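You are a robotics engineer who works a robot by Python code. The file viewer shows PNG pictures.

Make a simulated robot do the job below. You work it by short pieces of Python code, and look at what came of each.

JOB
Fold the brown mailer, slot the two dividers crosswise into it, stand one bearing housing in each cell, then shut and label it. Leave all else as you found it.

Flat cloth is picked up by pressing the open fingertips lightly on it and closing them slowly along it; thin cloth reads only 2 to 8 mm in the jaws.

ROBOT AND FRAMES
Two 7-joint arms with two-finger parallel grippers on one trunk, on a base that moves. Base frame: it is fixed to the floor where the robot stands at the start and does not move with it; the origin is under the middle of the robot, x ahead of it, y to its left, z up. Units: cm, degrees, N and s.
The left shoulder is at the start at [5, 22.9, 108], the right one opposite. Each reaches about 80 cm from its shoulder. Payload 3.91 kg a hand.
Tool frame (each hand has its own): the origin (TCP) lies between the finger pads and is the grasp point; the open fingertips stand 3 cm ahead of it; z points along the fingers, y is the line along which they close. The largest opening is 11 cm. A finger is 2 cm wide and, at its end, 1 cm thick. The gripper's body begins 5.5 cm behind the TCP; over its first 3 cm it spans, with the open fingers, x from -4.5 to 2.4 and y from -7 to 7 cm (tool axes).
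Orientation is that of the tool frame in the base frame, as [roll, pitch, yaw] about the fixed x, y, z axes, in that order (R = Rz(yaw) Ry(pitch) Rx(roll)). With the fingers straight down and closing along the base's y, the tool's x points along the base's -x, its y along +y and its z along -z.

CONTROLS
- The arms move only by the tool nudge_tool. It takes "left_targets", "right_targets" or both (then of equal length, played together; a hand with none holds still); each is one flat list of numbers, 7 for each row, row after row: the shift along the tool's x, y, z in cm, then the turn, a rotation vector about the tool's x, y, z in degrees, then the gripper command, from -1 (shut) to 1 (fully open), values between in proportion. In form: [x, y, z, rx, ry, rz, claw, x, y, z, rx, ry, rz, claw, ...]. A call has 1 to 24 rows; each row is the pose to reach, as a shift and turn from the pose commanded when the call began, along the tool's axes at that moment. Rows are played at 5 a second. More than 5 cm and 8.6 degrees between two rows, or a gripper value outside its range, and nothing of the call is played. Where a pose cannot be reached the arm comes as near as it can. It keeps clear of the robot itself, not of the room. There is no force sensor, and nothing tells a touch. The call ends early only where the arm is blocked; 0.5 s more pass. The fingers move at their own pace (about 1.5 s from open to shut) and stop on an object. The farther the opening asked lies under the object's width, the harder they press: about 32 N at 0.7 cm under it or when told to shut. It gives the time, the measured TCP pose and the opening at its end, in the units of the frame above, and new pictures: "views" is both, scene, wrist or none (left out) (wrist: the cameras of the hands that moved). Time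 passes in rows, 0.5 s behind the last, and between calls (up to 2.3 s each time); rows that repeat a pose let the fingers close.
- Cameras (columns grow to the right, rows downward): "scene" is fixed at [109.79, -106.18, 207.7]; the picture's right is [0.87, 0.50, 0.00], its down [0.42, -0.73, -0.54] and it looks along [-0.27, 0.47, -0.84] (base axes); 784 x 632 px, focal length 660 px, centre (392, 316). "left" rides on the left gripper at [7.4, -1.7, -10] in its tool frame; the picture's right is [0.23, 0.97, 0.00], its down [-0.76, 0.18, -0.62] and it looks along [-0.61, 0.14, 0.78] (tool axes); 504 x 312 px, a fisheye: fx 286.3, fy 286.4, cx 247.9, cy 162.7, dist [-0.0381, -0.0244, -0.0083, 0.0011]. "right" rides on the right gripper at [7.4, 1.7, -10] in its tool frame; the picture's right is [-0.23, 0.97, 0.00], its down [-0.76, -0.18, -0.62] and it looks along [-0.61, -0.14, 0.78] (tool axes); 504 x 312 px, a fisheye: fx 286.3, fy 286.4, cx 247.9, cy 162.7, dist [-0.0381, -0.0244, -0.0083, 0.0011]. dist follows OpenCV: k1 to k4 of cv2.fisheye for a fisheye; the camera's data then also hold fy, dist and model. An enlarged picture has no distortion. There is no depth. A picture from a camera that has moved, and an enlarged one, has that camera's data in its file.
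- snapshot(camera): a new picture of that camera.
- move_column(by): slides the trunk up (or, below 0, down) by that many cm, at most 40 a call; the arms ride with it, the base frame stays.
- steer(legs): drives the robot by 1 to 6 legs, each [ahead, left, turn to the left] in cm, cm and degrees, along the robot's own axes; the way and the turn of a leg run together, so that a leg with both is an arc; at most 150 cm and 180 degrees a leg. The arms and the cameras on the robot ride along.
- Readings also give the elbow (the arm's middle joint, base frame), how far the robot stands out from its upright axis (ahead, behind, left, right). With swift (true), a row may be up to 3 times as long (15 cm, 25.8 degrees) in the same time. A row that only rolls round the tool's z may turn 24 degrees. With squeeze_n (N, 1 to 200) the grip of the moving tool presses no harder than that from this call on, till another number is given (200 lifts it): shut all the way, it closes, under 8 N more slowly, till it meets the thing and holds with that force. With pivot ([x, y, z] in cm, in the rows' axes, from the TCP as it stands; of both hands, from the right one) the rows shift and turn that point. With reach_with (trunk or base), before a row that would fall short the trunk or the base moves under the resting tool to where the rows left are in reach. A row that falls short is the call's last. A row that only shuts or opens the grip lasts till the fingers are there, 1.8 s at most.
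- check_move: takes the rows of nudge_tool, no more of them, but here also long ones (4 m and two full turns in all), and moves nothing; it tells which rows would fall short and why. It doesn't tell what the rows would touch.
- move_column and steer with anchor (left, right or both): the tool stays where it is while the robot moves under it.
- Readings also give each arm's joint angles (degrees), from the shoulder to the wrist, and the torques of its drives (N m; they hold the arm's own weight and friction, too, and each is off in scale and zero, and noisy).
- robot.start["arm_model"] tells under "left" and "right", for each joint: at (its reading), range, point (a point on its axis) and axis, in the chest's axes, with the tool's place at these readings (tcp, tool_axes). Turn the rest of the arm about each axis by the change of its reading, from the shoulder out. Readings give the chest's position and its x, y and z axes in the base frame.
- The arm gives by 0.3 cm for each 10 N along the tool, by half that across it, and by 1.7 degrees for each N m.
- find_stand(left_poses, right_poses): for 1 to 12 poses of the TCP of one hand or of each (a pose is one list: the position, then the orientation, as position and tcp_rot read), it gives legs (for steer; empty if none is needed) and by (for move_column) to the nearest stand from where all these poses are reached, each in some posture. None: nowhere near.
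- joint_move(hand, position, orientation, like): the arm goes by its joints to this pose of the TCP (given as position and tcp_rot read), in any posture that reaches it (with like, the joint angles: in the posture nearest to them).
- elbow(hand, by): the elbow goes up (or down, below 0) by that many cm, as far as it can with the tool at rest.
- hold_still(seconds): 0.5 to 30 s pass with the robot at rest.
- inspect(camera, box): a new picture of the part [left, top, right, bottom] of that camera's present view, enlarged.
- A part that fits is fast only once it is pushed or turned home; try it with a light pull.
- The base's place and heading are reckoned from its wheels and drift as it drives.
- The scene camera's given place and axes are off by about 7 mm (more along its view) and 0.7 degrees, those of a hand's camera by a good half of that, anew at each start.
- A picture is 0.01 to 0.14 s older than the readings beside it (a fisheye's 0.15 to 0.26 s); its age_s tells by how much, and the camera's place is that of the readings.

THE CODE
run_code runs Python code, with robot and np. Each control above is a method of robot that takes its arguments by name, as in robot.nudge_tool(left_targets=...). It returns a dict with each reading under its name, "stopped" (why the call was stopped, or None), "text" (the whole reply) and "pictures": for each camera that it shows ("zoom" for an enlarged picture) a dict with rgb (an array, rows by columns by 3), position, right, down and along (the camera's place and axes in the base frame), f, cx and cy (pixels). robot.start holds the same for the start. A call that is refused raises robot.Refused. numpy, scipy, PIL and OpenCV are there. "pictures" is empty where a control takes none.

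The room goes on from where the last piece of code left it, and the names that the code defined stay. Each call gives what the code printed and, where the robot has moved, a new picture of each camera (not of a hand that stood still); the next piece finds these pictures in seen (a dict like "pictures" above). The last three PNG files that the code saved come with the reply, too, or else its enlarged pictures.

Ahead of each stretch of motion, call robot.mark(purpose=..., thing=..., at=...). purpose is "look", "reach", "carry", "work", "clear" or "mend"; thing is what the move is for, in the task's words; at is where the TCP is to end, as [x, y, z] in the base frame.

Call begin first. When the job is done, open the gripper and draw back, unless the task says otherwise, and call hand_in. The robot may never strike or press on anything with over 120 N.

Request:
begin()

```text
The code runs in /workdir/runs/start0.
clock: 0.0
left_position: [46.22, 12.75, 98.02]
left_tcp_rot: [180.0, 0.1, -180.0]
left_width: 11.01
left_joint angles: [98.6, 33.6, -84.8, 96.6, -81.7, 99.0, -116.0]
left_joint torques: [17.3, -0.39, 3.55, 0.36, 0.02, 0.17, 0.1]
left_elbow: [31.44, 38.28, 112.3]
right_position: [26.0, -52.25, 107.58]
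right_tcp_rot: [-180.0, 0.0, -180.0]
right_width: 11.0
right_joint angles: [114.3, -2.6, 74.9, 104.5, 62.2, 98.3, 72.7]
right_joint torques: [10.33, -2.35, -4.49, -2.76, -0.01, -0.14, -0.12]
right_elbow: [33.28, -23.61, 121.37]
trunk travel left (down, up): [-30.0, 20.3]
robot x, y, heading: [-0.11, -0.35, 0.1]
stands out: [50.9, 29.5, 44.7, 59.2]
chest position: [-0.18, 0.04, 108.0]
chest axes: [[1.0, 0.0, 0.0], [0.0, 1.0, 0.0], [0.0, 0.0, 1.0]]
at 0 s; pictures: scene, right, left
```

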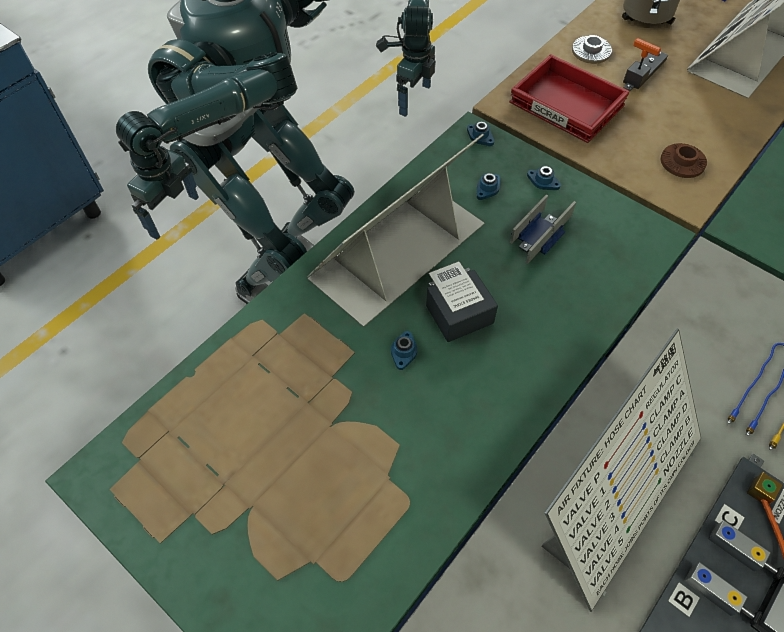

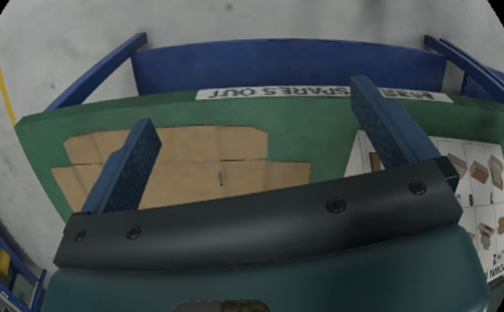

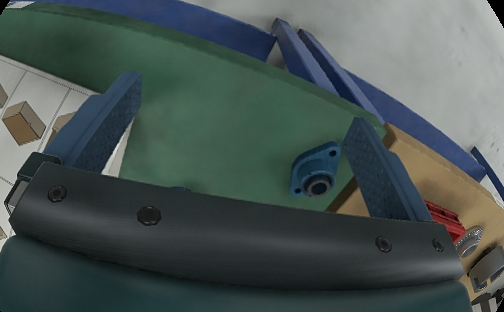

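```python
import numpy as np, json
from PIL import Image
print({k:(v if k not in('pictures','arm_model','text') else None) for k,v in robot.start.items()})
print(json.dumps(robot.start['arm_model']))
for k,p in robot.start['pictures'].items():
    print(k,{a:b for a,b in p.items() if a!='rgb'})
r=robot.inspect(camera='scene',box=[90,290,430,600])
print(r['text'])
print({a:b for a,b in r['pictures']['zoom'].items() if a!='rgb'}, r['pictures']['zoom']['rgb'].shape)
Image.fromarray(r['pictures']['zoom']['rgb']).save('z1.png')
r=robot.inspect(camera='scene',box=[440,100,610,280])
Image.fromarray(r['pictures']['zoom']['rgb']).save('z2.png')
r=robot.inspect(camera='scene',box=[370,240,520,380])
Image.fromarray(r['pictures']['zoom']['rgb']).save('z3.png')
```

```text
{'stopped': None, 'text': None, 'clock': 0.0, 'left_position': [46.22, 12.75, 98.02], 'left_tcp_rot': [180.0, 0.1, -180.0], 'left_width': 11.01, 'left_joint angles': [98.6, 33.6, -84.8, 96.6, -81.7, 99.0, -116.0], 'left_joint torques': [17.3, -0.39, 3.55, 0.36, 0.02, 0.17, 0.1], 'left_elbow': [31.44, 38.28, 112.3], 'right_position': [26.0, -52.25, 107.58], 'right_tcp_rot': [-180.0, 0.0, -180.0], 'right_width': 11.0, 'right_joint angles': [114.3, -2.6, 74.9, 104.5, 62.2, 98.3, 72.7], 'right_joint torques': [10.33, -2.35, -4.49, -2.76, -0.01, -0.14, -0.12], 'right_elbow': [33.28, -23.61, 121.37], 'trunk travel left (down, up)': [-30.0, 20.3], 'robot x, y, heading': [-0.11, -0.35, 0.1], 'stands out': [50.9, 29.5, 44.7, 59.2], 'chest position': [-0.18, 0.04, 108.0], 'chest axes': [[1.0, 0.0, 0.0], [0.0, 1.0, 0.0], [0.0, 0.0, 1.0]], 'pictures': None, 'arm_model': None}
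{"left": {"at": [98.59, 33.65, -84.83, 96.61, -81.65, 98.97, -116.02], "range": [[-66.0, 170.0], [-23.0, 147.0], [-147.0, 147.0], [2.0, 144.0], [-164.0, 164.0], [-115.0, 115.0], [-172.0, 172.0]], "point": [[5.0, 16.46, 0.0], [5.0, 22.9, 0.0], [12.66, 28.05, 1.16], [31.58, 38.42, 4.2], [37.5, 30.81, 5.98], [46.36, 12.71, 9.16], [46.35, 12.71, 3.66]], "axis": [[0.0, -1.0, 0.0], [-0.1493, 0.0, 0.9888], [-0.8231, -0.5541, -0.1243], [0.198, -0.0749, -0.9773], [-0.4339, 0.8874, -0.1559], [0.8984, 0.4392, -0.0002], [0.0002, 0.0002, 1.0]], "slides": [false, false, false, false, false, false, false], "tcp": [46.35, 12.7, -9.84], "tool_axes": [[-1.0, -0.0005, 0.0002], [-0.0005, 1.0, -0.0002], [-0.0002, -0.0002, -1.0]]}, "right": {"at": [114.32, -2.56, 74.88, 104.49, 62.17, 98.27, 72.72], "range": [[-66.0, 170.0], [-23.0, 147.0], [-147.0, 147.0], [2.0, 144.0], [-164.0, 164.0], [-115.0, 115.0], [-172.0, 172.0]], "point": [[5.0, -16.46, 0.0], [5.0, -22.9, 0.0], [13.47, -22.48, 3.83], [33.08, -23.44, 13.26], [31.99, -32.91, 15.57], [26.0, -52.19, 18.52], [26.0, -52.19, 13.02]], "axis": [[0.0, -1.0, 0.0], [0.4118, 0.0, -0.9113], [0.9104, 0.0447, 0.4114], [0.4082, -0.2605, -0.8749], [-0.2937, -0.9449, 0.1443], [0.9549, -0.2968, 0.0004], [0.0002, -0.0005, -1.0]], "slides": [false, false, false, false, false, false, false], "tcp": [26.01, -52.2, -0.48], "tool_axes": [[-1.0, -0.0003, -0.0002], [-0.0003, 1.0, -0.0005], [0.0002, -0.0005, -1.0]]}}
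scene {'position': array([ 109.79, -106.18,  207.7 ]), 'right': array([0.8661, 0.4999, 0.    ]), 'down': array([ 0.4209, -0.7291, -0.5397]), 'along': array([-0.2698,  0.4674, -0.8419]), 'f': 659.8, 'cx': 392.0, 'cy': 316.0, 'age_s': 0.023}
right {'position': array([ 18.48, -50.41, 117.52]), 'right': array([ 0.2289,  0.9734, -0.0014]), 'down': array([ 0.7602, -0.1779,  0.6249]), 'along': array([ 0.608 , -0.144 , -0.7807]), 'f': 286.3, 'cx': 247.9, 'cy': 162.7, 'fy': 286.4, 'dist': array([-0.0381, -0.0244, -0.0083,  0.0011]), 'model': 'fisheye', 'age_s': 0.202}
left {'position': array([ 38.98,  11.04, 108.16]), 'right': array([-0.2271,  0.9738,  0.002 ]), 'down': array([0.762 , 0.1765, 0.6229]), 'along': array([ 0.6064,  0.1431, -0.7822]), 'f': 286.3, 'cx': 247.9, 'cy': 162.7, 'fy': 286.4, 'dist': array([-0.0381, -0.0244, -0.0083,  0.0011]), 'model': 'fisheye', 'age_s': 0.197}
2.04 times; it has an f, cx and cy of its own
{'position': array([ 109.79, -106.18,  207.7 ]), 'right': array([0.8661, 0.4999, 0.    ]), 'down': array([ 0.4209, -0.7291, -0.5397]), 'along': array([-0.2698,  0.4674, -0.8419]), 'f': 1345.2, 'cx': 661.1, 'cy': 53.0, 'age_s': 0.023} (632, 784, 3)
at 0 s; pictures: z1.png, z2.png, z3.png
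```

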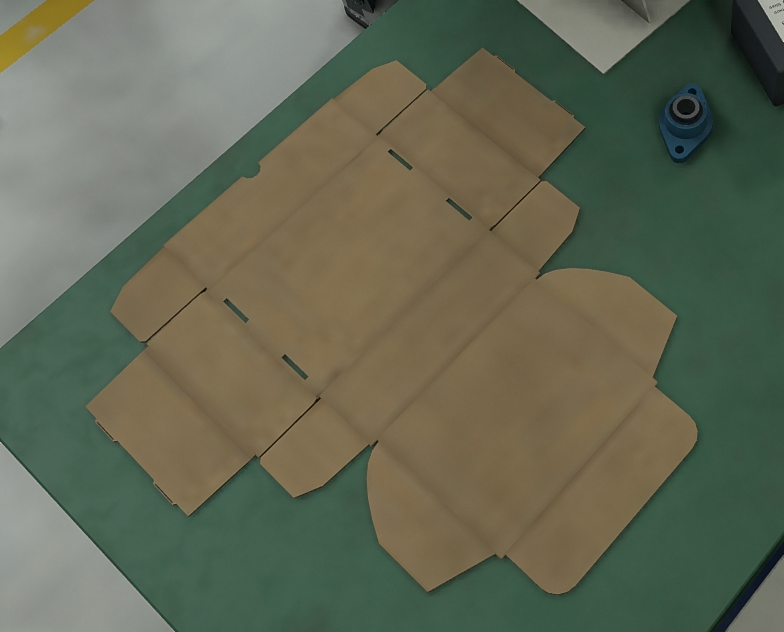

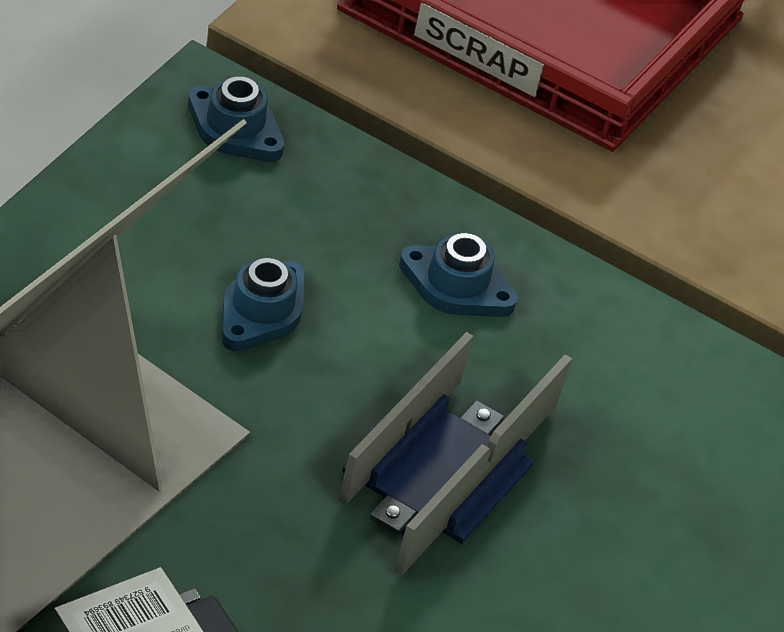

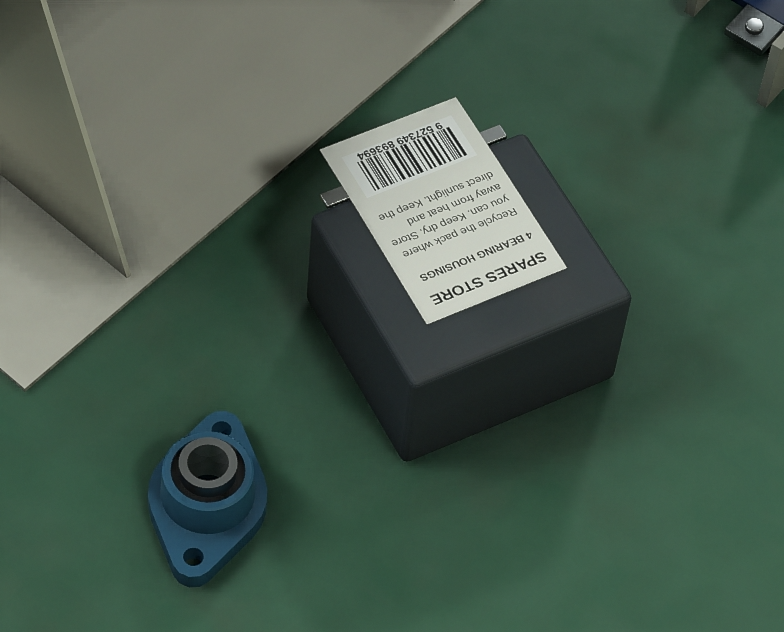

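```python
r=robot.inspect(camera='right',box=[330,110,504,300])
print(r['text'])
Image.fromarray(r['pictures']['zoom']['rgb']).save('z1.png')
r=robot.inspect(camera='left',box=[0,40,160,200])
Image.fromarray(r['pictures']['zoom']['rgb']).save('z2.png')
r=robot.inspect(camera='scene',box=[290,120,500,340])
Image.fromarray(r['pictures']['zoom']['rgb']).save('z3.png')
```

```text
0.72 times; it has an f, cx and cy of its own
at 0 s; pictures: z1.png, z2.png, z3.png
```

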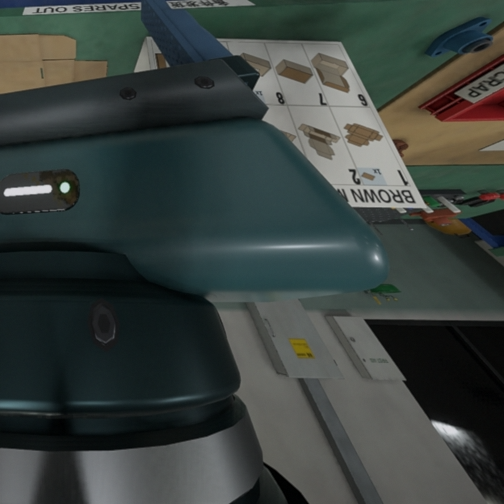

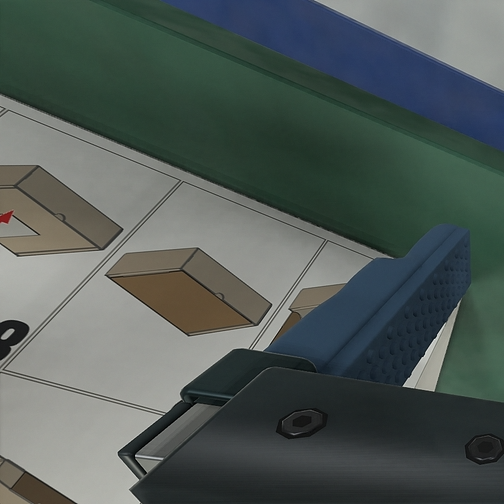

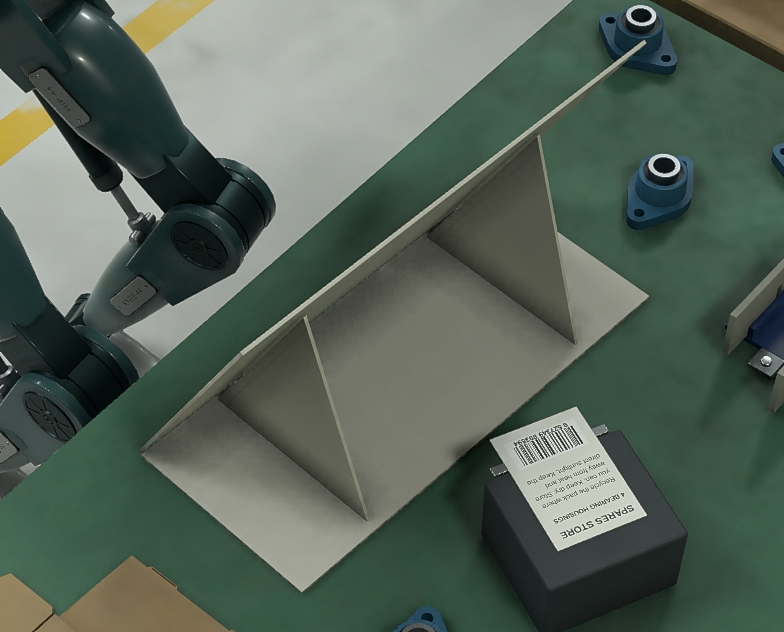

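```python
def zoom(cam,box,name=None,rot=False):
    r=robot.inspect(camera=cam,box=box)
    p=r['pictures']['zoom']
    if name:
        im=Image.fromarray(p['rgb'])
        if rot: im=im.rotate(180)
        im.save(name)
    return p
p=zoom('right',[440,130,504,230],'z1.png',True)
p=zoom('right',[450,190,504,290],'z2.png',True)
p=zoom('left',[0,55,70,190],'z3.png',True)
```

```text
at 0 s; pictures: z1.png, z2.png, z3.png
```

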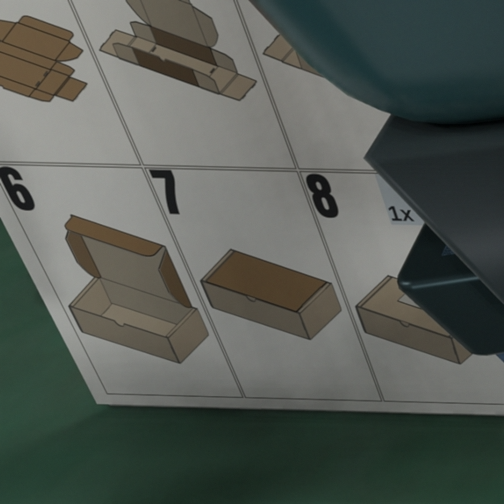

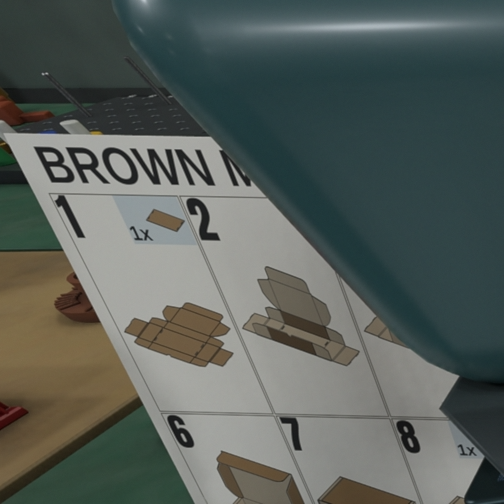

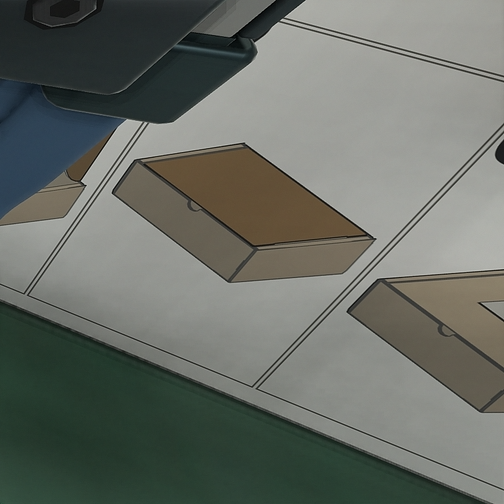

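```python
p=zoom('left',[0,120,60,260],'z1.png',True)
p=zoom('left',[0,60,30,130],'z2.png',True)
p=zoom('right',[30,110,330,230],'z3.png',True)
```

```text
at 0 s; pictures: z1.png, z2.png, z3.png
```

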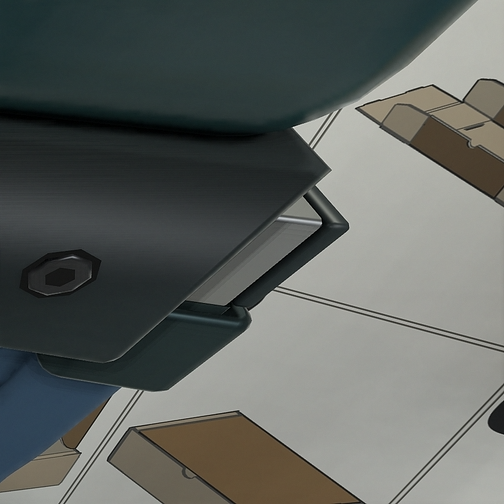

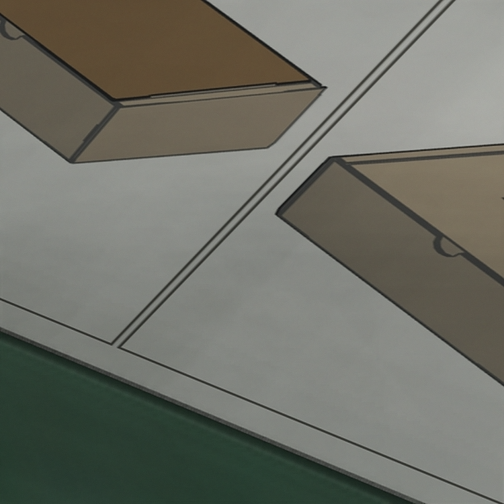

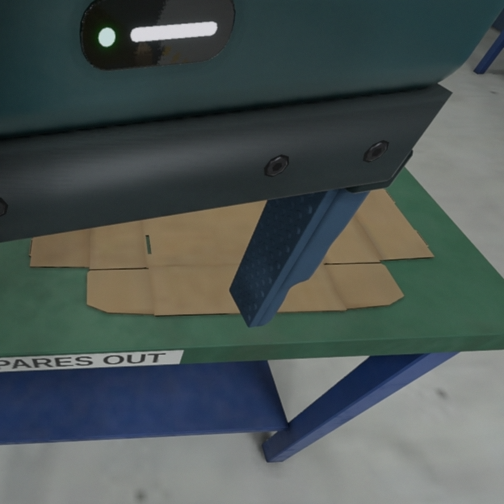

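```python
import cv2
from scipy.spatial.transform import Rotation as Rot
def ray(p,u,v):
    if p.get('model')=='fisheye':
        K=np.array([[p['f'],0,p['cx']],[0,p['fy'],p['cy']],[0,0,1]])
        xy=cv2.fisheye.undistortPoints(np.array([[[u,v]]],float),K,np.array(p['dist'],float))[0,0]
    else:
        xy=[(u-p['cx'])/p['f'],(v-p['cy'])/p['f']]
    d=xy[0]*np.array(p['right'])+xy[1]*np.array(p['down'])+np.array(p['along'])
    return np.array(p['position'],float),d/np.linalg.norm(d)
def onz(p,u,v,z):
    o,d=ray(p,u,v); return o+d*(z-o[2])/d[2]
def onplane(p,u,v,p0,n):
    o,d=ray(p,u,v); return o+d*np.dot(np.array(p0)-o,n)/np.dot(d,n)
def tri(*obs):
    A=np.zeros((3,3));b=np.zeros(3);R=[]
    for p,u,v in obs:
        o,d=ray(p,u,v);M=np.eye(3)-np.outer(d,d);A+=M;b+=M@o;R.append((o,M))
    x=np.linalg.solve(A,b)
    return x,[round(float(np.linalg.norm(M@(x-o))),2) for o,M in R]
def proj(p,X):
    X=np.atleast_2d(np.array(X,float))-np.array(p['position'])
    c=np.stack([X@np.array(p['right']),X@np.array(p['down']),X@np.array(p['along'])],1)
    if p.get('model')=='fisheye':
        r=np.hypot(c[:,0],c[:,1]);th=np.arctan2(r,c[:,2]);k=p['dist']
        td=th*(1+k[0]*th**2+k[1]*th**4+k[2]*th**6+k[3]*th**8)
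        return np.stack([p['cx']+p['f']*td*c[:,0]/np.maximum(r,1e-9),p['cy']+p['fy']*td*c[:,1]/np.maximum(r,1e-9)],1)
    return np.stack([p['cx']+p['f']*c[:,0]/c[:,2],p['cy']+p['f']*c[:,1]/c[:,2]],1)
np.set_printoptions(precision=2,suppress=True,linewidth=160)
pA=zoom('scene',[220,300,370,430],'z1.png')
pB=zoom('scene',[100,400,250,550],'z2.png')
pC=zoom('right',[190,115,320,200],'z3.png')
```

```text
at 0 s; pictures: z1.png, z2.png, z3.png
```

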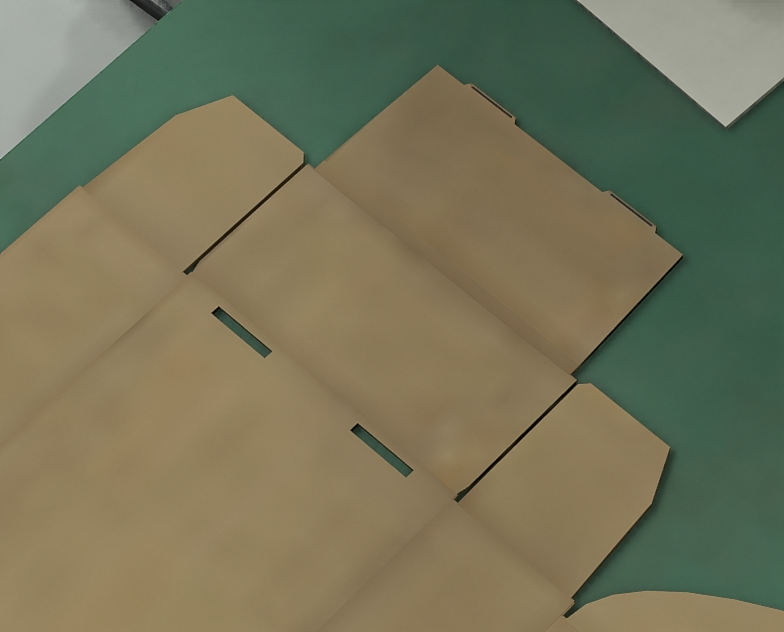

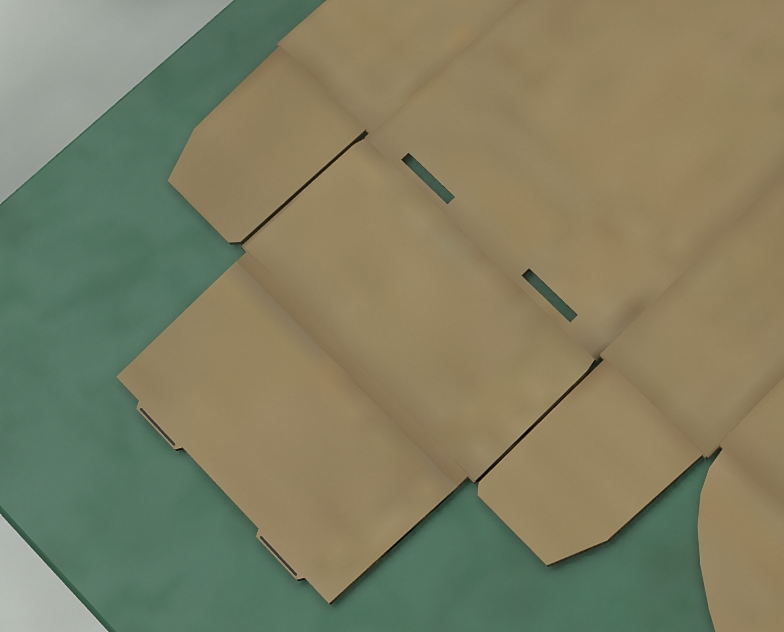

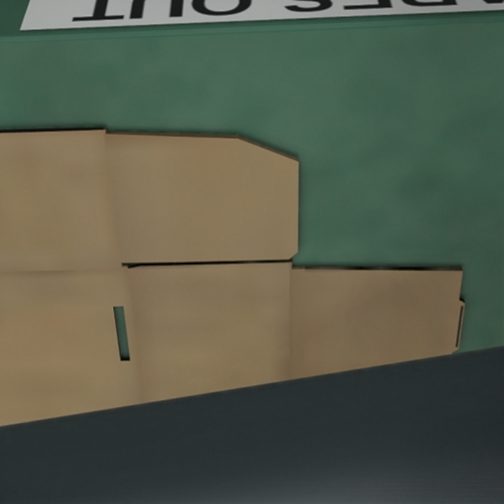

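```python
pairs=[((299,161),(233,96)),((240,139),(176,115)),((106,130),(80,186)),((122,265),(185,271)),((114,307),(212,313)),((123,307),(219,307)),((130,360),(271,351)),((462,268),(438,66)),((292,263),(307,164))]
for c,a in pairs: print(tri((pC,*c),(pA,*a)))
pD=zoom('right',[35,125,130,215],'z1.png')
pE=zoom('scene',[235,405,425,595],'z2.png')
pF=zoom('left',[270,120,360,210],'z3.png')
```

```text
(array([ 43.29, -52.01,  79.9 ]), [1.05, 1.05])
(array([ 41.61, -54.19,  80.02]), [1.01, 1.01])
(array([ 39.97, -59.43,  80.  ]), [0.97, 0.97])
(array([ 46.86, -60.73,  79.97]), [1.06, 1.06])
(array([ 49.19, -61.83,  79.89]), [1.04, 1.04])
(array([ 49.29, -61.42,  79.89]), [1.04, 1.04])
(array([ 52.63, -62.07,  79.83]), [1.04, 1.04])
(array([ 50.76, -45.83,  79.67]), [1.13, 1.13])
(array([ 48.51, -53.33,  79.91]), [1.04, 1.04])
at 0 s; pictures: z1.png, z2.png, z3.png
```

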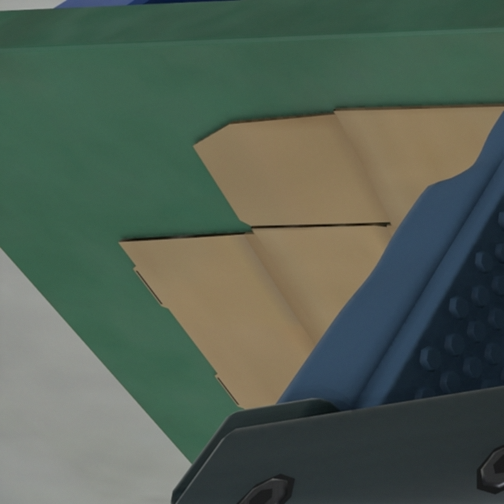

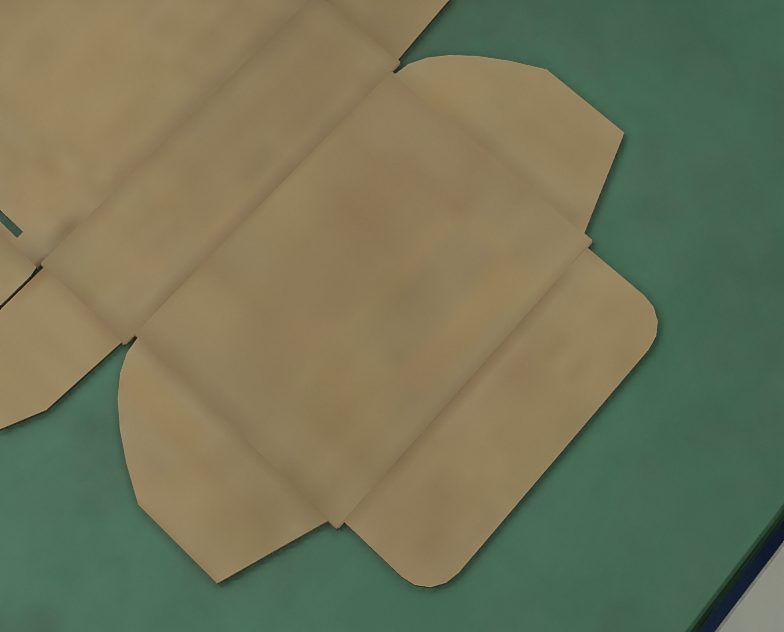

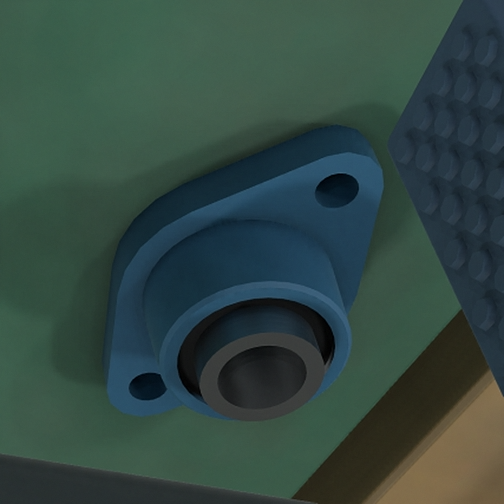

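```python
S0=robot.start['pictures']['scene']
Z=80
pts={'A':(pA,{'FL_wall_top':(80,186),'FL_ear1':(176,115),'FL_ear2':(233,96),'FL_ear3':(304,153),'base_FL':(186,272),'sideL_topF':(307,164),'stripL_F':(315,168),'innerL_F':(438,66),'innerL_B':(683,257),'stripL_B':(572,374),'sideL_topB':(577,380),'base_BL':(457,499),'BL_ear3':(591,384),'BL_ear2':(670,447),'BL_ear1':(652,504),'BL_ear0':(572,598),'backtop_L':(574,603),'lid_BL':(565,617),
'slotL1a':(212,313),'slotL1b':(219,307),'slotL1c':(271,351),'slotL1d':(265,358),'slotL2a':(351,430),'slotL2b':(357,424),'slotL2c':(413,470),'slotL2d':(406,477),'tabL1a':(471,85),'tabL1b':(515,118),'tabL2a':(611,191),'tabL2b':(655,225)}),
'B':(pB,{'FR_wall_top':(278,45),'FR_ear1':(194,128),'FR_ear2':(168,180),'FR_ear3':(230,243),'base_FR':(366,132),'sideR_topF':(241,246),'innerR_F':(117,376),'innerR_B':(330,603),'stripR_B':(468,478),'sideR_topB':(475,483),'base_BR':(600,358),'BR_ear3':(478,495),'BR_ear2':(548,565),'BR_ear1':(608,540),'BR_ear0':(703,456),'lid_BR':(720,448),'slotR1a':(408,153),'slotR1b':(401,159),'slotR1c':(448,204),'slotR1d':(454,197),'slotR2a':(528,269),'slotR2b':(521,275),'slotR2c':(571,322),'slotR2d':(577,315),'tabR1a':(137,408),'tabR1b':(176,450),'tabR2a':(256,537),'tabR2b':(297,580)}),
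'E':(pE,{'lidL0':(394,72),'wingL1':(548,69),'wingL2':(624,132),'wingL3':(585,233),'lidFL':(592,242),'tuckL0':(588,248),'tuckL1':(650,300),'tuckL2':(650,348),'tuckR2':(455,577),'tuckR1':(408,578),'tuckR0':(345,523),'lidFR':(338,528),'wingR3':(328,521),'wingR2':(218,583),'wingR1':(138,503),'lidR0':(135,337)})}
G={}
for k,(p,d) in pts.items():
    for n,uv in d.items(): G[n]=onz(p,*uv,Z)
c=(G['base_FL']+G['base_FR']+G['base_BL']+G['base_BR'])/4
ey=(G['base_FL']-G['base_FR']+G['base_BL']-G['base_BR']);ey/=np.linalg.norm(ey);ex=np.array([ey[1],-ey[0],0])
print(c,np.degrees(np.arctan2(ex[1],ex[0])))
for n,v in G.items(): print(n,v[:2],np.array([(v-c)@ex,(v-c)@ey]))
print('table',[onz(S0,*uv,Z) for uv in [(46,481),(470,112),(698,233),(392,630),(185,630)]])
p1=zoom('scene',[385,70,435,125],'z1.png');p2=zoom('scene',[120,180,200,245],'z2.png')
```

```text
[ 53.72 -72.97  80.  ] -10.718231570331143
FL_wall_top [ 40.43 -58.57] [-15.74  11.68]
FL_ear1 [ 41.95 -53.21] [-15.24  17.22]
FL_ear2 [ 43.64 -51.02] [-13.99  19.69]
FL_ear3 [ 48.37 -51.92] [-9.18 19.68]
base_FL [ 47.4 -59.8] [-8.66 11.77]
sideL_topF [ 48.84 -52.34] [-8.64 19.36]
stripL_F [ 49.29 -52.33] [-8.2  19.45]
innerL_F [ 51.06 -44.79] [-7.85 27.19]
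innerL_B [ 66.58 -47.82] [ 7.96 27.1 ]
stripL_B [ 65.44 -55.39] [ 8.25 19.45]
sideL_topB [ 65.8  -55.54] [ 8.62 19.37]
base_BL [ 64.42 -63.05] [ 8.66 11.74]
BL_ear3 [ 66.45 -55.39] [ 9.23 19.63]
BL_ear2 [ 71.14 -56.27] [14.   19.64]
BL_ear1 [ 71.91 -59.  ] [15.27 17.11]
BL_ear0 [ 71.28 -64.45] [15.67 11.63]
backtop_L [ 71.48 -64.6 ] [15.89 11.52]
lid_BL [ 71.5  -65.33] [16.04 10.81]
slotL1a [ 49.69 -60.92] [-6.21 11.08]
slotL1b [ 49.78 -60.51] [-6.19 11.5 ]
slotL1c [ 53.13 -61.17] [-2.78 11.48]
slotL1d [ 53.1  -61.59] [-2.73 11.06]
slotL2a [ 58.49 -62.61] [ 2.76 11.06]
slotL2b [ 58.55 -62.24] [ 2.75 11.44]
slotL2c [ 61.97 -62.85] [ 6.22 11.47]
slotL2d [ 61.89 -63.29] [ 6.22 11.03]
tabL1a [ 53.01 -44.9 ] [-5.92 27.44]
tabL1b [ 55.82 -45.4 ] [-3.06 27.48]
tabL2a [ 61.86 -46.51] [ 3.07 27.51]
tabL2b [ 64.58 -47.03] [ 5.85 27.5 ]
FR_wall_top [ 36.2  -81.47] [-15.63 -11.61]
FR_ear1 [ 35.61 -86.93] [-15.2  -17.09]
FR_ear2 [ 36.38 -89.61] [-13.95 -19.58]
FR_ear3 [ 41.16 -90.54] [ -9.08 -19.6 ]
base_FR [ 43.07 -82.87] [ -8.63 -11.71]
sideR_topF [ 41.72 -90.39] [ -8.56 -19.35]
innerR_F [ 41.01 -98.11] [ -7.82 -27.07]
innerR_B [  56.47 -101.1 ] [  7.93 -27.13]
stripR_B [ 58.24 -93.65] [  8.29 -19.48]
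sideR_topB [ 58.67 -93.66] [  8.71 -19.42]
base_BR [ 60.01 -86.15] [  8.63 -11.79]
BR_ear3 [ 59.14 -94.02] [  9.23 -19.68]
BR_ear2 [ 63.87 -94.91] [ 14.05 -19.67]
BR_ear1 [ 65.52 -92.67] [ 15.26 -17.17]
BR_ear0 [ 66.96 -87.45] [ 15.69 -11.77]
lid_BR [ 67.41 -86.76] [ 16.02 -11.01]
slotR1a [ 45.57 -82.69] [ -6.21 -11.07]
slotR1b [ 45.47 -83.11] [ -6.22 -11.5 ]
slotR1c [ 48.95 -83.77] [ -2.68 -11.5 ]
slotR1d [ 48.97 -83.35] [ -2.74 -11.08]
slotR2a [ 54.36 -84.42] [  2.75 -11.13]
slotR2b [ 54.25 -84.82] [  2.72 -11.55]
slotR2c [ 57.75 -85.46] [  6.28 -11.52]
slotR2d [ 57.79 -85.04] [  6.24 -11.11]
tabR1a [ 42.87 -98.78] [ -5.87 -27.39]
tabR1b [ 45.78 -99.36] [ -2.9  -27.41]
tabR2a [  51.64 -100.53] [  3.08 -27.47]
tabR2b [  54.52 -101.06] [  6.01 -27.46]
lidL0 [ 71.47 -65.28] [16.   10.85]
wingL1 [ 79.69 -60.3 ] [23.16 17.27]
wingL2 [ 85.85 -61.54] [29.44 17.2 ]
wingL3 [ 86.99 -68.26] [31.81 10.82]
lidFL [ 87.63 -68.52] [32.49 10.67]
tuckL0 [ 87.6  -68.96] [32.54 10.24]
tuckL1 [ 92.34 -69.85] [37.36 10.24]
tuckL2 [ 93.72 -72.31] [39.18  8.08]
tuckR2 [ 90.59 -88.68] [39.14 -8.58]
tuckR1 [ 88.37 -90.02] [ 37.21 -10.31]
tuckR0 [ 83.76 -89.33] [ 32.56 -10.49]
lidFR [ 83.57 -89.75] [ 32.45 -10.94]
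wingR3 [ 82.88 -89.71] [ 31.76 -11.03]
wingR2 [ 79.46 -95.46] [ 29.47 -17.32]
wingR1 [ 73.12 -94.23] [ 23.01 -17.29]
lidR0 [ 67.39 -86.77] [ 16.   -11.02]
table [array([  28.91, -103.18,   80.  ]), array([53.5 , 36.07, 80.  ]), array([122.81,  24.32,  80.  ]), array([101.71, -92.18,  80.  ]), array([  70.13, -110.41,   80.  ])]
at 0 s; pictures: z1.png, z2.png
```

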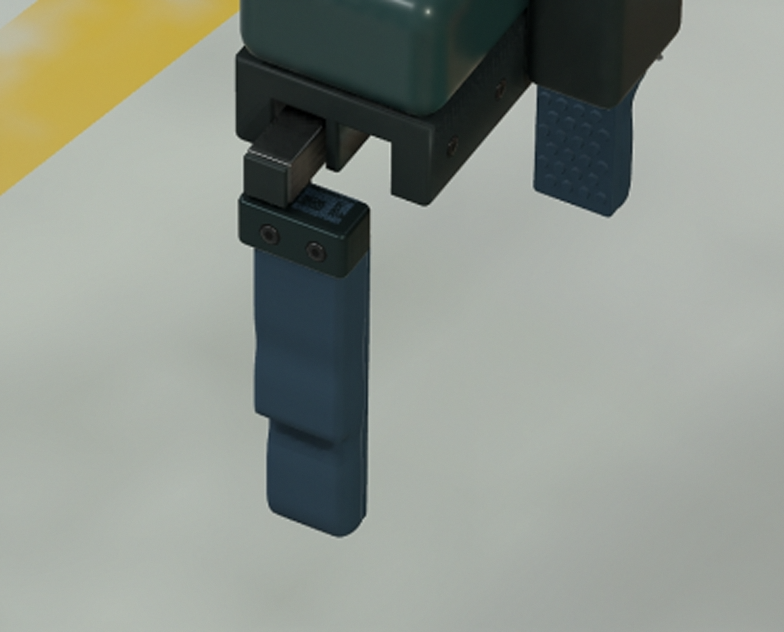

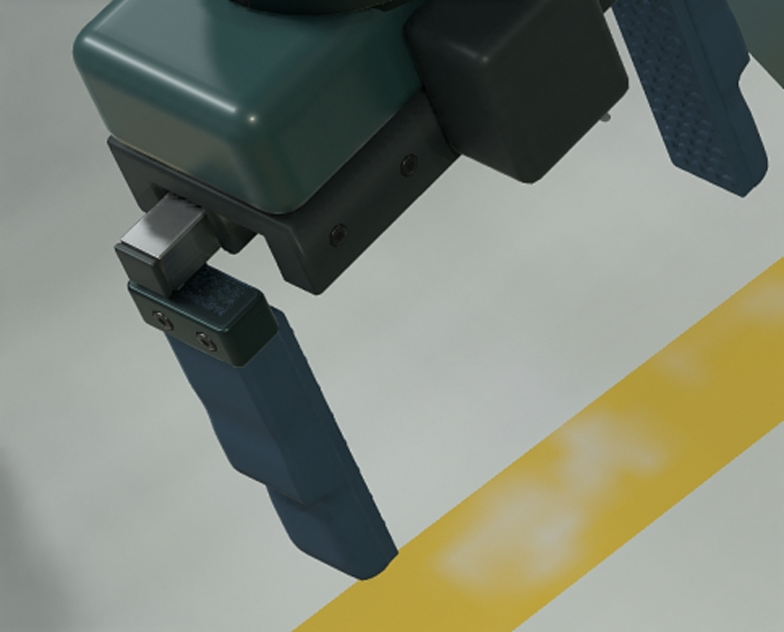

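```python
print(proj(p1,[[45.35,18.2,95.16],[47.35,18.2,95.16],[47.35,7.2,95.16]]),proj(p2,[[25,-46.7,104.52],[27,-46.7,104.52],[27,-57.7,104.52]]))
fr1=zoom('right',[110,105,180,175]);fr2=zoom('right',[330,60,400,130]);fl1=zoom('left',[95,55,165,125]);fl2=zoom('left',[325,105,395,175])
def grid(ps,name,cols=2):
    ims=[p['rgb'] if isinstance(p,dict) else p for p in ps]
    h=max(i.shape[0] for i in ims);w=max(i.shape[1] for i in ims)
    rows=(len(ims)+cols-1)//cols
    W=np.zeros((rows*h,cols*w,3),np.uint8)
    for i,im in enumerate(ims): W[(i//cols)*h:(i//cols)*h+im.shape[0],(i%cols)*w:(i%cols)*w+im.shape[1]]=im
    Image.fromarray(W).save(name)
def bright(p,g=0.6): return (255*((p['rgb'] if isinstance(p,dict) else p)/255.)**g).astype(np.uint8)
grid([bright(x) for x in(fr1,fr2,fl1,fl2)],'z1.png')
for p,t,s in((fr1,[26,-52.2,107.52],-1),(fr2,[26,-52.2,107.52],1),(fl1,[46.35,12.7,98.16],-1),(fl2,[46.35,12.7,98.16],1)):
    print(proj(p,[np.array(t)+[dx,s*5.5,-3] for dx in(-1,1)]))
```

```text
[[468.68 285.44]
 [546.96 314.97]
 [304.95 605.97]] [[609.35 232.29]
 [682.43 267.42]
 [338.26 616.49]]
[[289.77 193.57]
 [383.75 366.89]]
[[118.2  240.23]
 [118.11 427.43]]
[[378.42 258.71]
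 [379.88 445.62]]
[[145.28 184.49]
 [ 54.65 354.54]]
at 0 s; pictures: z1.png
```

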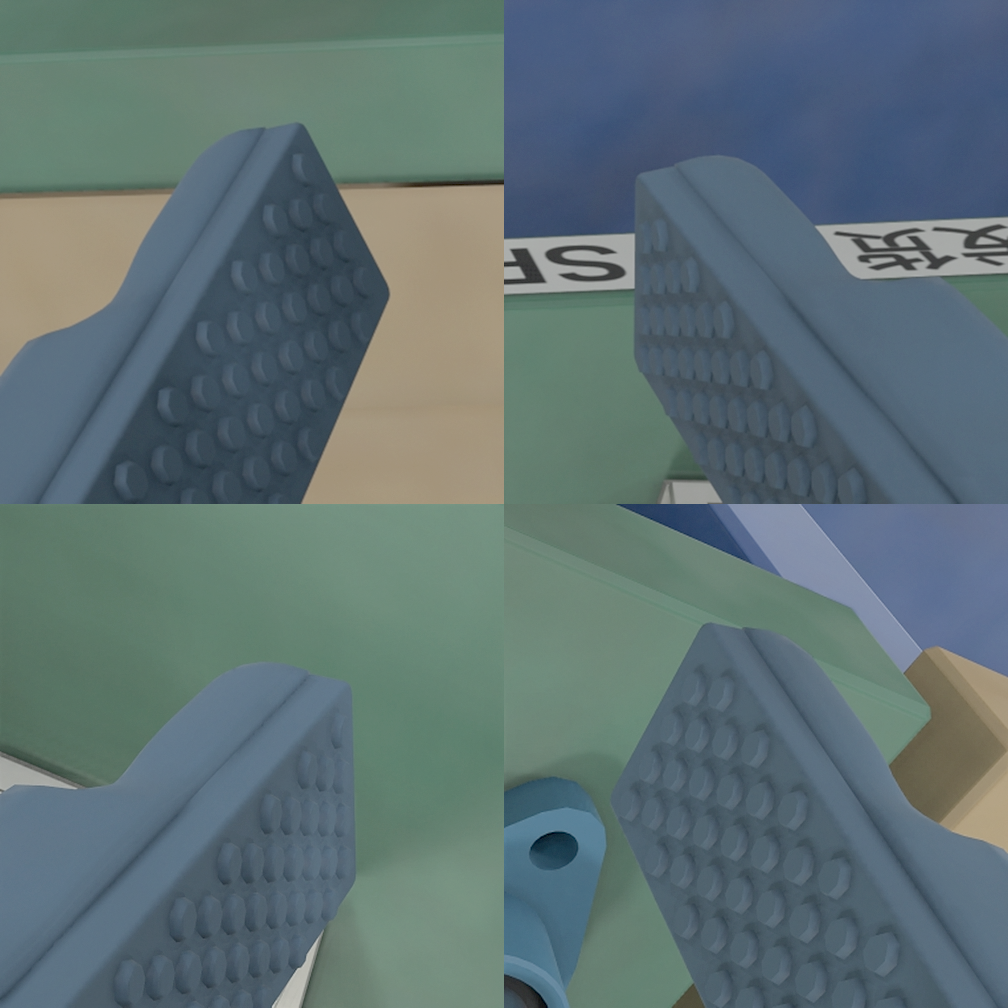

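```python
pL=zoom('scene',[130,0,400,320],'z1.png')
pch=zoom('right',[450,190,504,290])
pst=zoom('scene',[290,120,500,340])
print(tri((pch,6,133),(pst,644,42)))
print([onz(pst,*uv,80) for uv in [(141,453),(302,591),(649,296)]])
pdv=zoom('scene',[500,185,590,275],'z2.png')
plb=zoom('scene',[415,250,510,345],'z3.png')
```

```text
(array([71.01, -6.84, 96.47]), [12.89, 12.89])
[array([ 45.98, -35.94,  80.  ]), array([ 64.59, -40.79,  80.  ]), array([75.15,  0.57, 80.  ])]
at 0 s; pictures: z1.png, z2.png, z3.png
```

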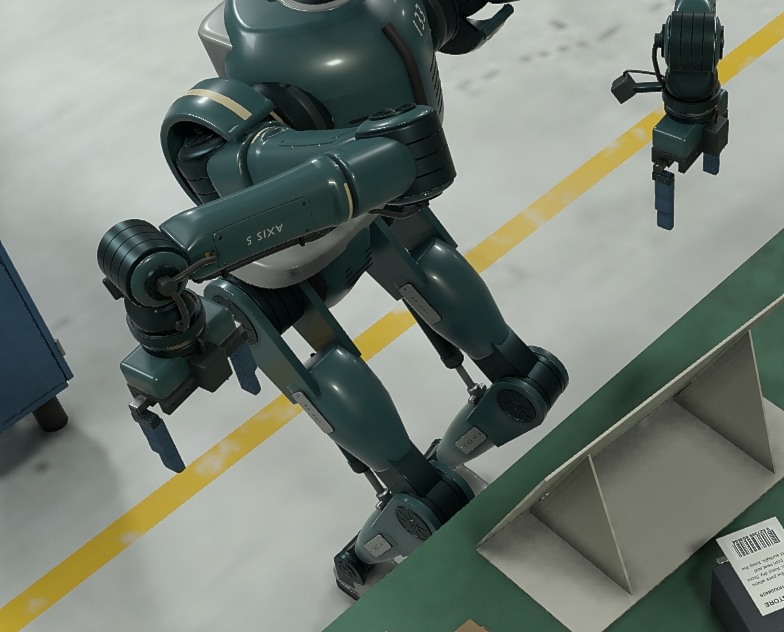

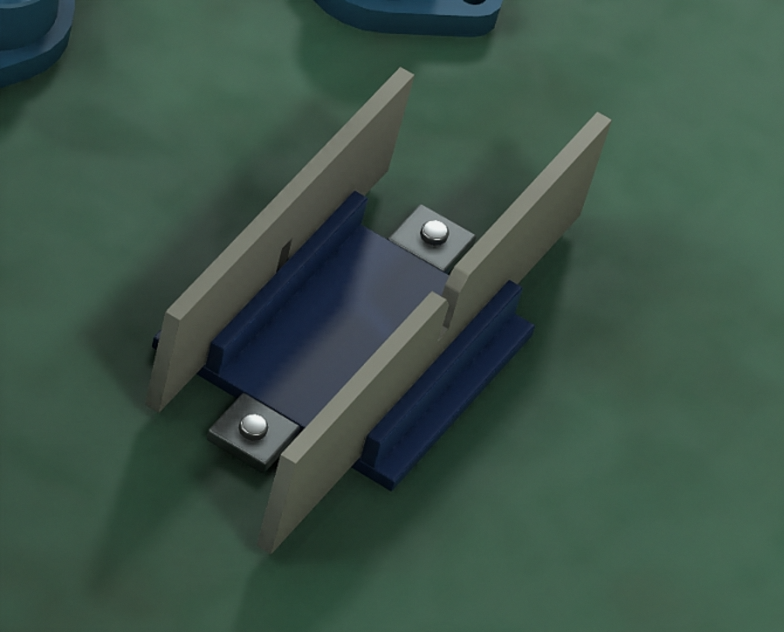

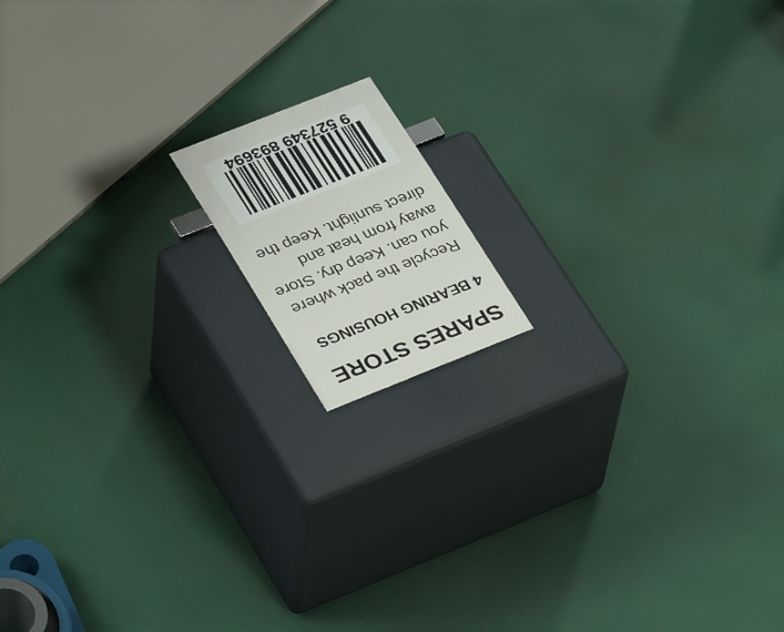

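```python
print('chart top',tri((pch,497,370),(pst,644,42)))
def vert(p,uvb,uvt,z0=80):
    b=onz(p,*uvb,z0); o,d=ray(p,*uvt)
    t=((b-o)[:2]@d[:2])/(d[:2]@d[:2]); return b,o+t*d
print('div A near',vert(pdv,(160,412),(179,320),80.6)); print('div B near',vert(pdv,(272,553),(296,463),80.6))
for z in (85.5,86.5):
    a0=onz(pdv,172,315,z);a1=onz(pdv,407,72,z);b0=onz(pdv,289,458,z);b1=onz(pdv,604,117,z)
    print(z,a0,a1,np.linalg.norm(a1-a0),b0,b1,np.linalg.norm(b1-b0), 'thick',np.linalg.norm(onz(pdv,165,311,z)-onz(pdv,179,320,z)))
print('disp',vert(plb,(297,612),(310,503)),vert(plb,(598,488),(627,372)))
for uv in [(169,153),(370,77),(533,328),(327,411)]: print(onz(plb,*uv,88))
for uv in [(404,350),(488,186),(545,177),(481,132)]: print(onz(S0,*uv,81))
print('knee',[onz(pL,520,405,z) for z in (25,30,35,40)],[onz(pL,412,520,z) for z in (25,30,35,40)],'heel',onz(pL,338,585,0))
```

```text
chart top (array([ 71.54,  -0.02, 106.52]), [0.96, 0.96])
div A near (array([84.06, -2.55, 80.6 ]), array([83.95, -2.58, 85.54]))
div B near (array([89.95, -6.29, 80.6 ]), array([89.9 , -6.3 , 85.54]))
85.5 [83.65 -2.46 85.5 ] [86.24 11.94 85.5 ] 14.639351757541704 [89.6  -6.19 85.5 ] [93.09 13.43 85.5 ] 19.924937414055194 thick 0.5930358240679063
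86.5 [83.86 -3.31 86.5 ] [86.44 10.98 86.5 ] 14.519553461653457 [89.77 -7.   86.5 ] [93.23 12.45 86.5 ] 19.761885553056388 thick 0.5881828304175941
disp (array([ 83.24, -34.98,  80.  ]), array([ 83.17, -35.01,  86.94])) (array([ 89.92, -25.43,  80.  ]), array([ 89.94, -25.43,  87.21]))
[ 72.89 -25.62  88.  ]
[ 77.32 -19.35  88.  ]
[ 86.65 -25.92  88.  ]
[ 82.27 -32.22  88.  ]
[ 75.94 -42.24  81.  ]
[70.74 11.6  81.  ]
[82.36 22.04 81.  ]
[60.25 29.09 81.  ]
knee [array([ 7.11, 25.86, 25.  ]), array([ 9.92, 22.25, 30.  ]), array([12.73, 18.63, 35.  ]), array([15.54, 15.02, 40.  ])] [array([ 5.31, -6.2 , 25.  ]), array([ 8.17, -8.94, 30.  ]), array([ 11.03, -11.68,  35.  ]), array([ 13.89, -14.41,  40.  ])] heel [-12.21 -12.52   0.  ]
at 0 s; pictures: none, as the robot has not moved
```

```python
from scipy.optimize import least_squares
AM=robot.start['arm_model']
def fk(hand,q,full=False):
    m=AM[hand];R=np.eye(3);t=np.zeros(3);P=[]
    for i in range(7):
        p=np.array(m['point'][i]);a=np.array(m['axis'][i]);a=a/np.linalg.norm(a)
        P.append(R@p+t)
        Ri=Rot.from_rotvec(a*np.radians(q[i]-m['at'][i])).as_matrix()
        t=R@(p-Ri@p)+t;R=R@Ri
    T=R@np.array(m['tcp'])+t;A=R@np.array(m['tool_axes']).T
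    return (T,A,P) if full else (T,A)
def ik(hand,pos,R,q0,wq=0.002):
    lo,hi=np.array(AM[hand]['range']).T
    def f(q):
        T,A=fk(hand,q)
        return np.r_[T-pos,20*Rot.from_matrix(A@R.T).as_rotvec(),wq*(q-q0)]
    s=least_squares(f,np.clip(q0,lo+3.1,hi-3.1),bounds=(lo+3,hi-3))
    return s.x,np.linalg.norm(s.fun[:6])
def Rz(a): return Rot.from_euler('z',a,degrees=True).as_matrix()
def Ry(a): return Rot.from_euler('y',a,degrees=True).as_matrix()
def Rx(a): return Rot.from_euler('x',a,degrees=True).as_matrix()
DOWN=np.diag([-1.,1,-1])
for H in (113,123):
  for hand,q0,L in (('right',AM['right']['at'],[((-10.7,-7,3),90),((-10.7,-7,3),0),((0,-22,3),0),((11,-16,3),90),((26,-12,3),0),((-10.7,-7,3),-90)]),('left',AM['left']['at'],[((0,7,3),-90),((0,7,3),0),((0,22,3),0),((11,16,3),-90)])):
    for p,yaw in L:
        pos=np.array([p[0]+44,p[1],p[2]+80-H])
        q,e=ik(hand,pos,Rz(yaw)@DOWN,np.array(q0))
        print(H,hand,p,yaw,q.round(0),round(e,2),'elbow',(fk(hand,q,True)[2][3]+[-44,0,H-80]).round(0))
print(robot.find_stand(left_poses=[[55,-66,83,180,0,79.5]],right_poses=[[42,-79,83,180,0,-100.5],[62,-92,83,180,0,-100.5]])['text'])
```

```text
113 right (-10.7, -7, 3) 90 [108. -20. 144. 114.  90.  75.   4.] 19.26 elbow [-10. -13.  41.]
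113 right (-10.7, -7, 3) 0 [108. -20. 144. 114.  90.  75.  94.] 19.27 elbow [-10. -13.  41.]
113 right (0, -22, 3) 0 [110. -20. 144.  94.  70.  57. 124.] 6.35 elbow [-11. -13.  42.]
113 right (11, -16, 3) 90 [ 98. -20. 144.  52.  49.  67.  74.] 4.36 elbow [-10. -13.  36.]
113 right (26, -12, 3) 0 [ 81. -20.  98.  25.  89.  70. 169.] 5.14 elbow [-10. -14.  28.]
113 right (-10.7, -7, 3) -90 [109. -20. 144. 123.  98.  76. 169.] 19.42 elbow [-11. -13.  41.]
113 left (0, 7, 3) -90 [ 115.    6. -144.  108.  -92.   35. -169.] 4.66 elbow [-10.  25.  45.]
113 left (0, 7, 3) 0 [  79.   26.  -96.   97. -101.   80. -107.] 0.0 elbow [-11.  35.  27.]
113 left (0, 22, 3) 0 [  80.   50.  -97.  104. -100.   77. -124.] 0.0 elbow [-18.  45.  29.]
113 left (11, 16, 3) -90 [ 109.   19. -144.   99. -108.   38. -169.] 9.43 elbow [-10.  32.  41.]
123 right (-10.7, -7, 3) 90 [ 84. -20. 144.  77.  82.  69.  34.] 17.82 elbow [-10. -13.  38.]
123 right (-10.7, -7, 3) 0 [ 84. -20. 144.  77.  82.  69. 124.] 17.83 elbow [-10. -13.  38.]
123 right (0, -22, 3) 0 [ 95. -20. 144.  84.  76.  49. 125.] 5.06 elbow [ -9. -13.  44.]
123 right (11, -16, 3) 90 [ 87. -20. 144.  48.  49.  55.  76.] 2.43 elbow [-10. -13.  40.]
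123 right (26, -12, 3) 0 [ 72. -18.  99.  22.  90.  58. 169.] 6.75 elbow [-10. -15.  34.]
123 right (-10.7, -7, 3) -90 [ 87. -20. 144. 104. 109.  73. 169.] 18.68 elbow [-10. -13.  40.]
123 left (0, 7, 3) -90 [  98.    6. -144.   97. -101.   36. -169.] 3.75 elbow [-8. 25. 46.]
123 left (0, 7, 3) 0 [  70.   22. -101.   87. -109.   71. -110.] 0.0 elbow [-11.  33.  32.]
123 left (0, 22, 3) 0 [  70.   45. -102.   95. -108.   66. -125.] 0.0 elbow [-17.  43.  35.]
123 left (11, 16, 3) -90 [  94.   17. -144.   88. -116.   33. -169.] 8.51 elbow [-9. 31. 44.]
legs: [[7.5, -67.5, 0.0]]
by: 0.0
at 0 s; pictures: scene
```

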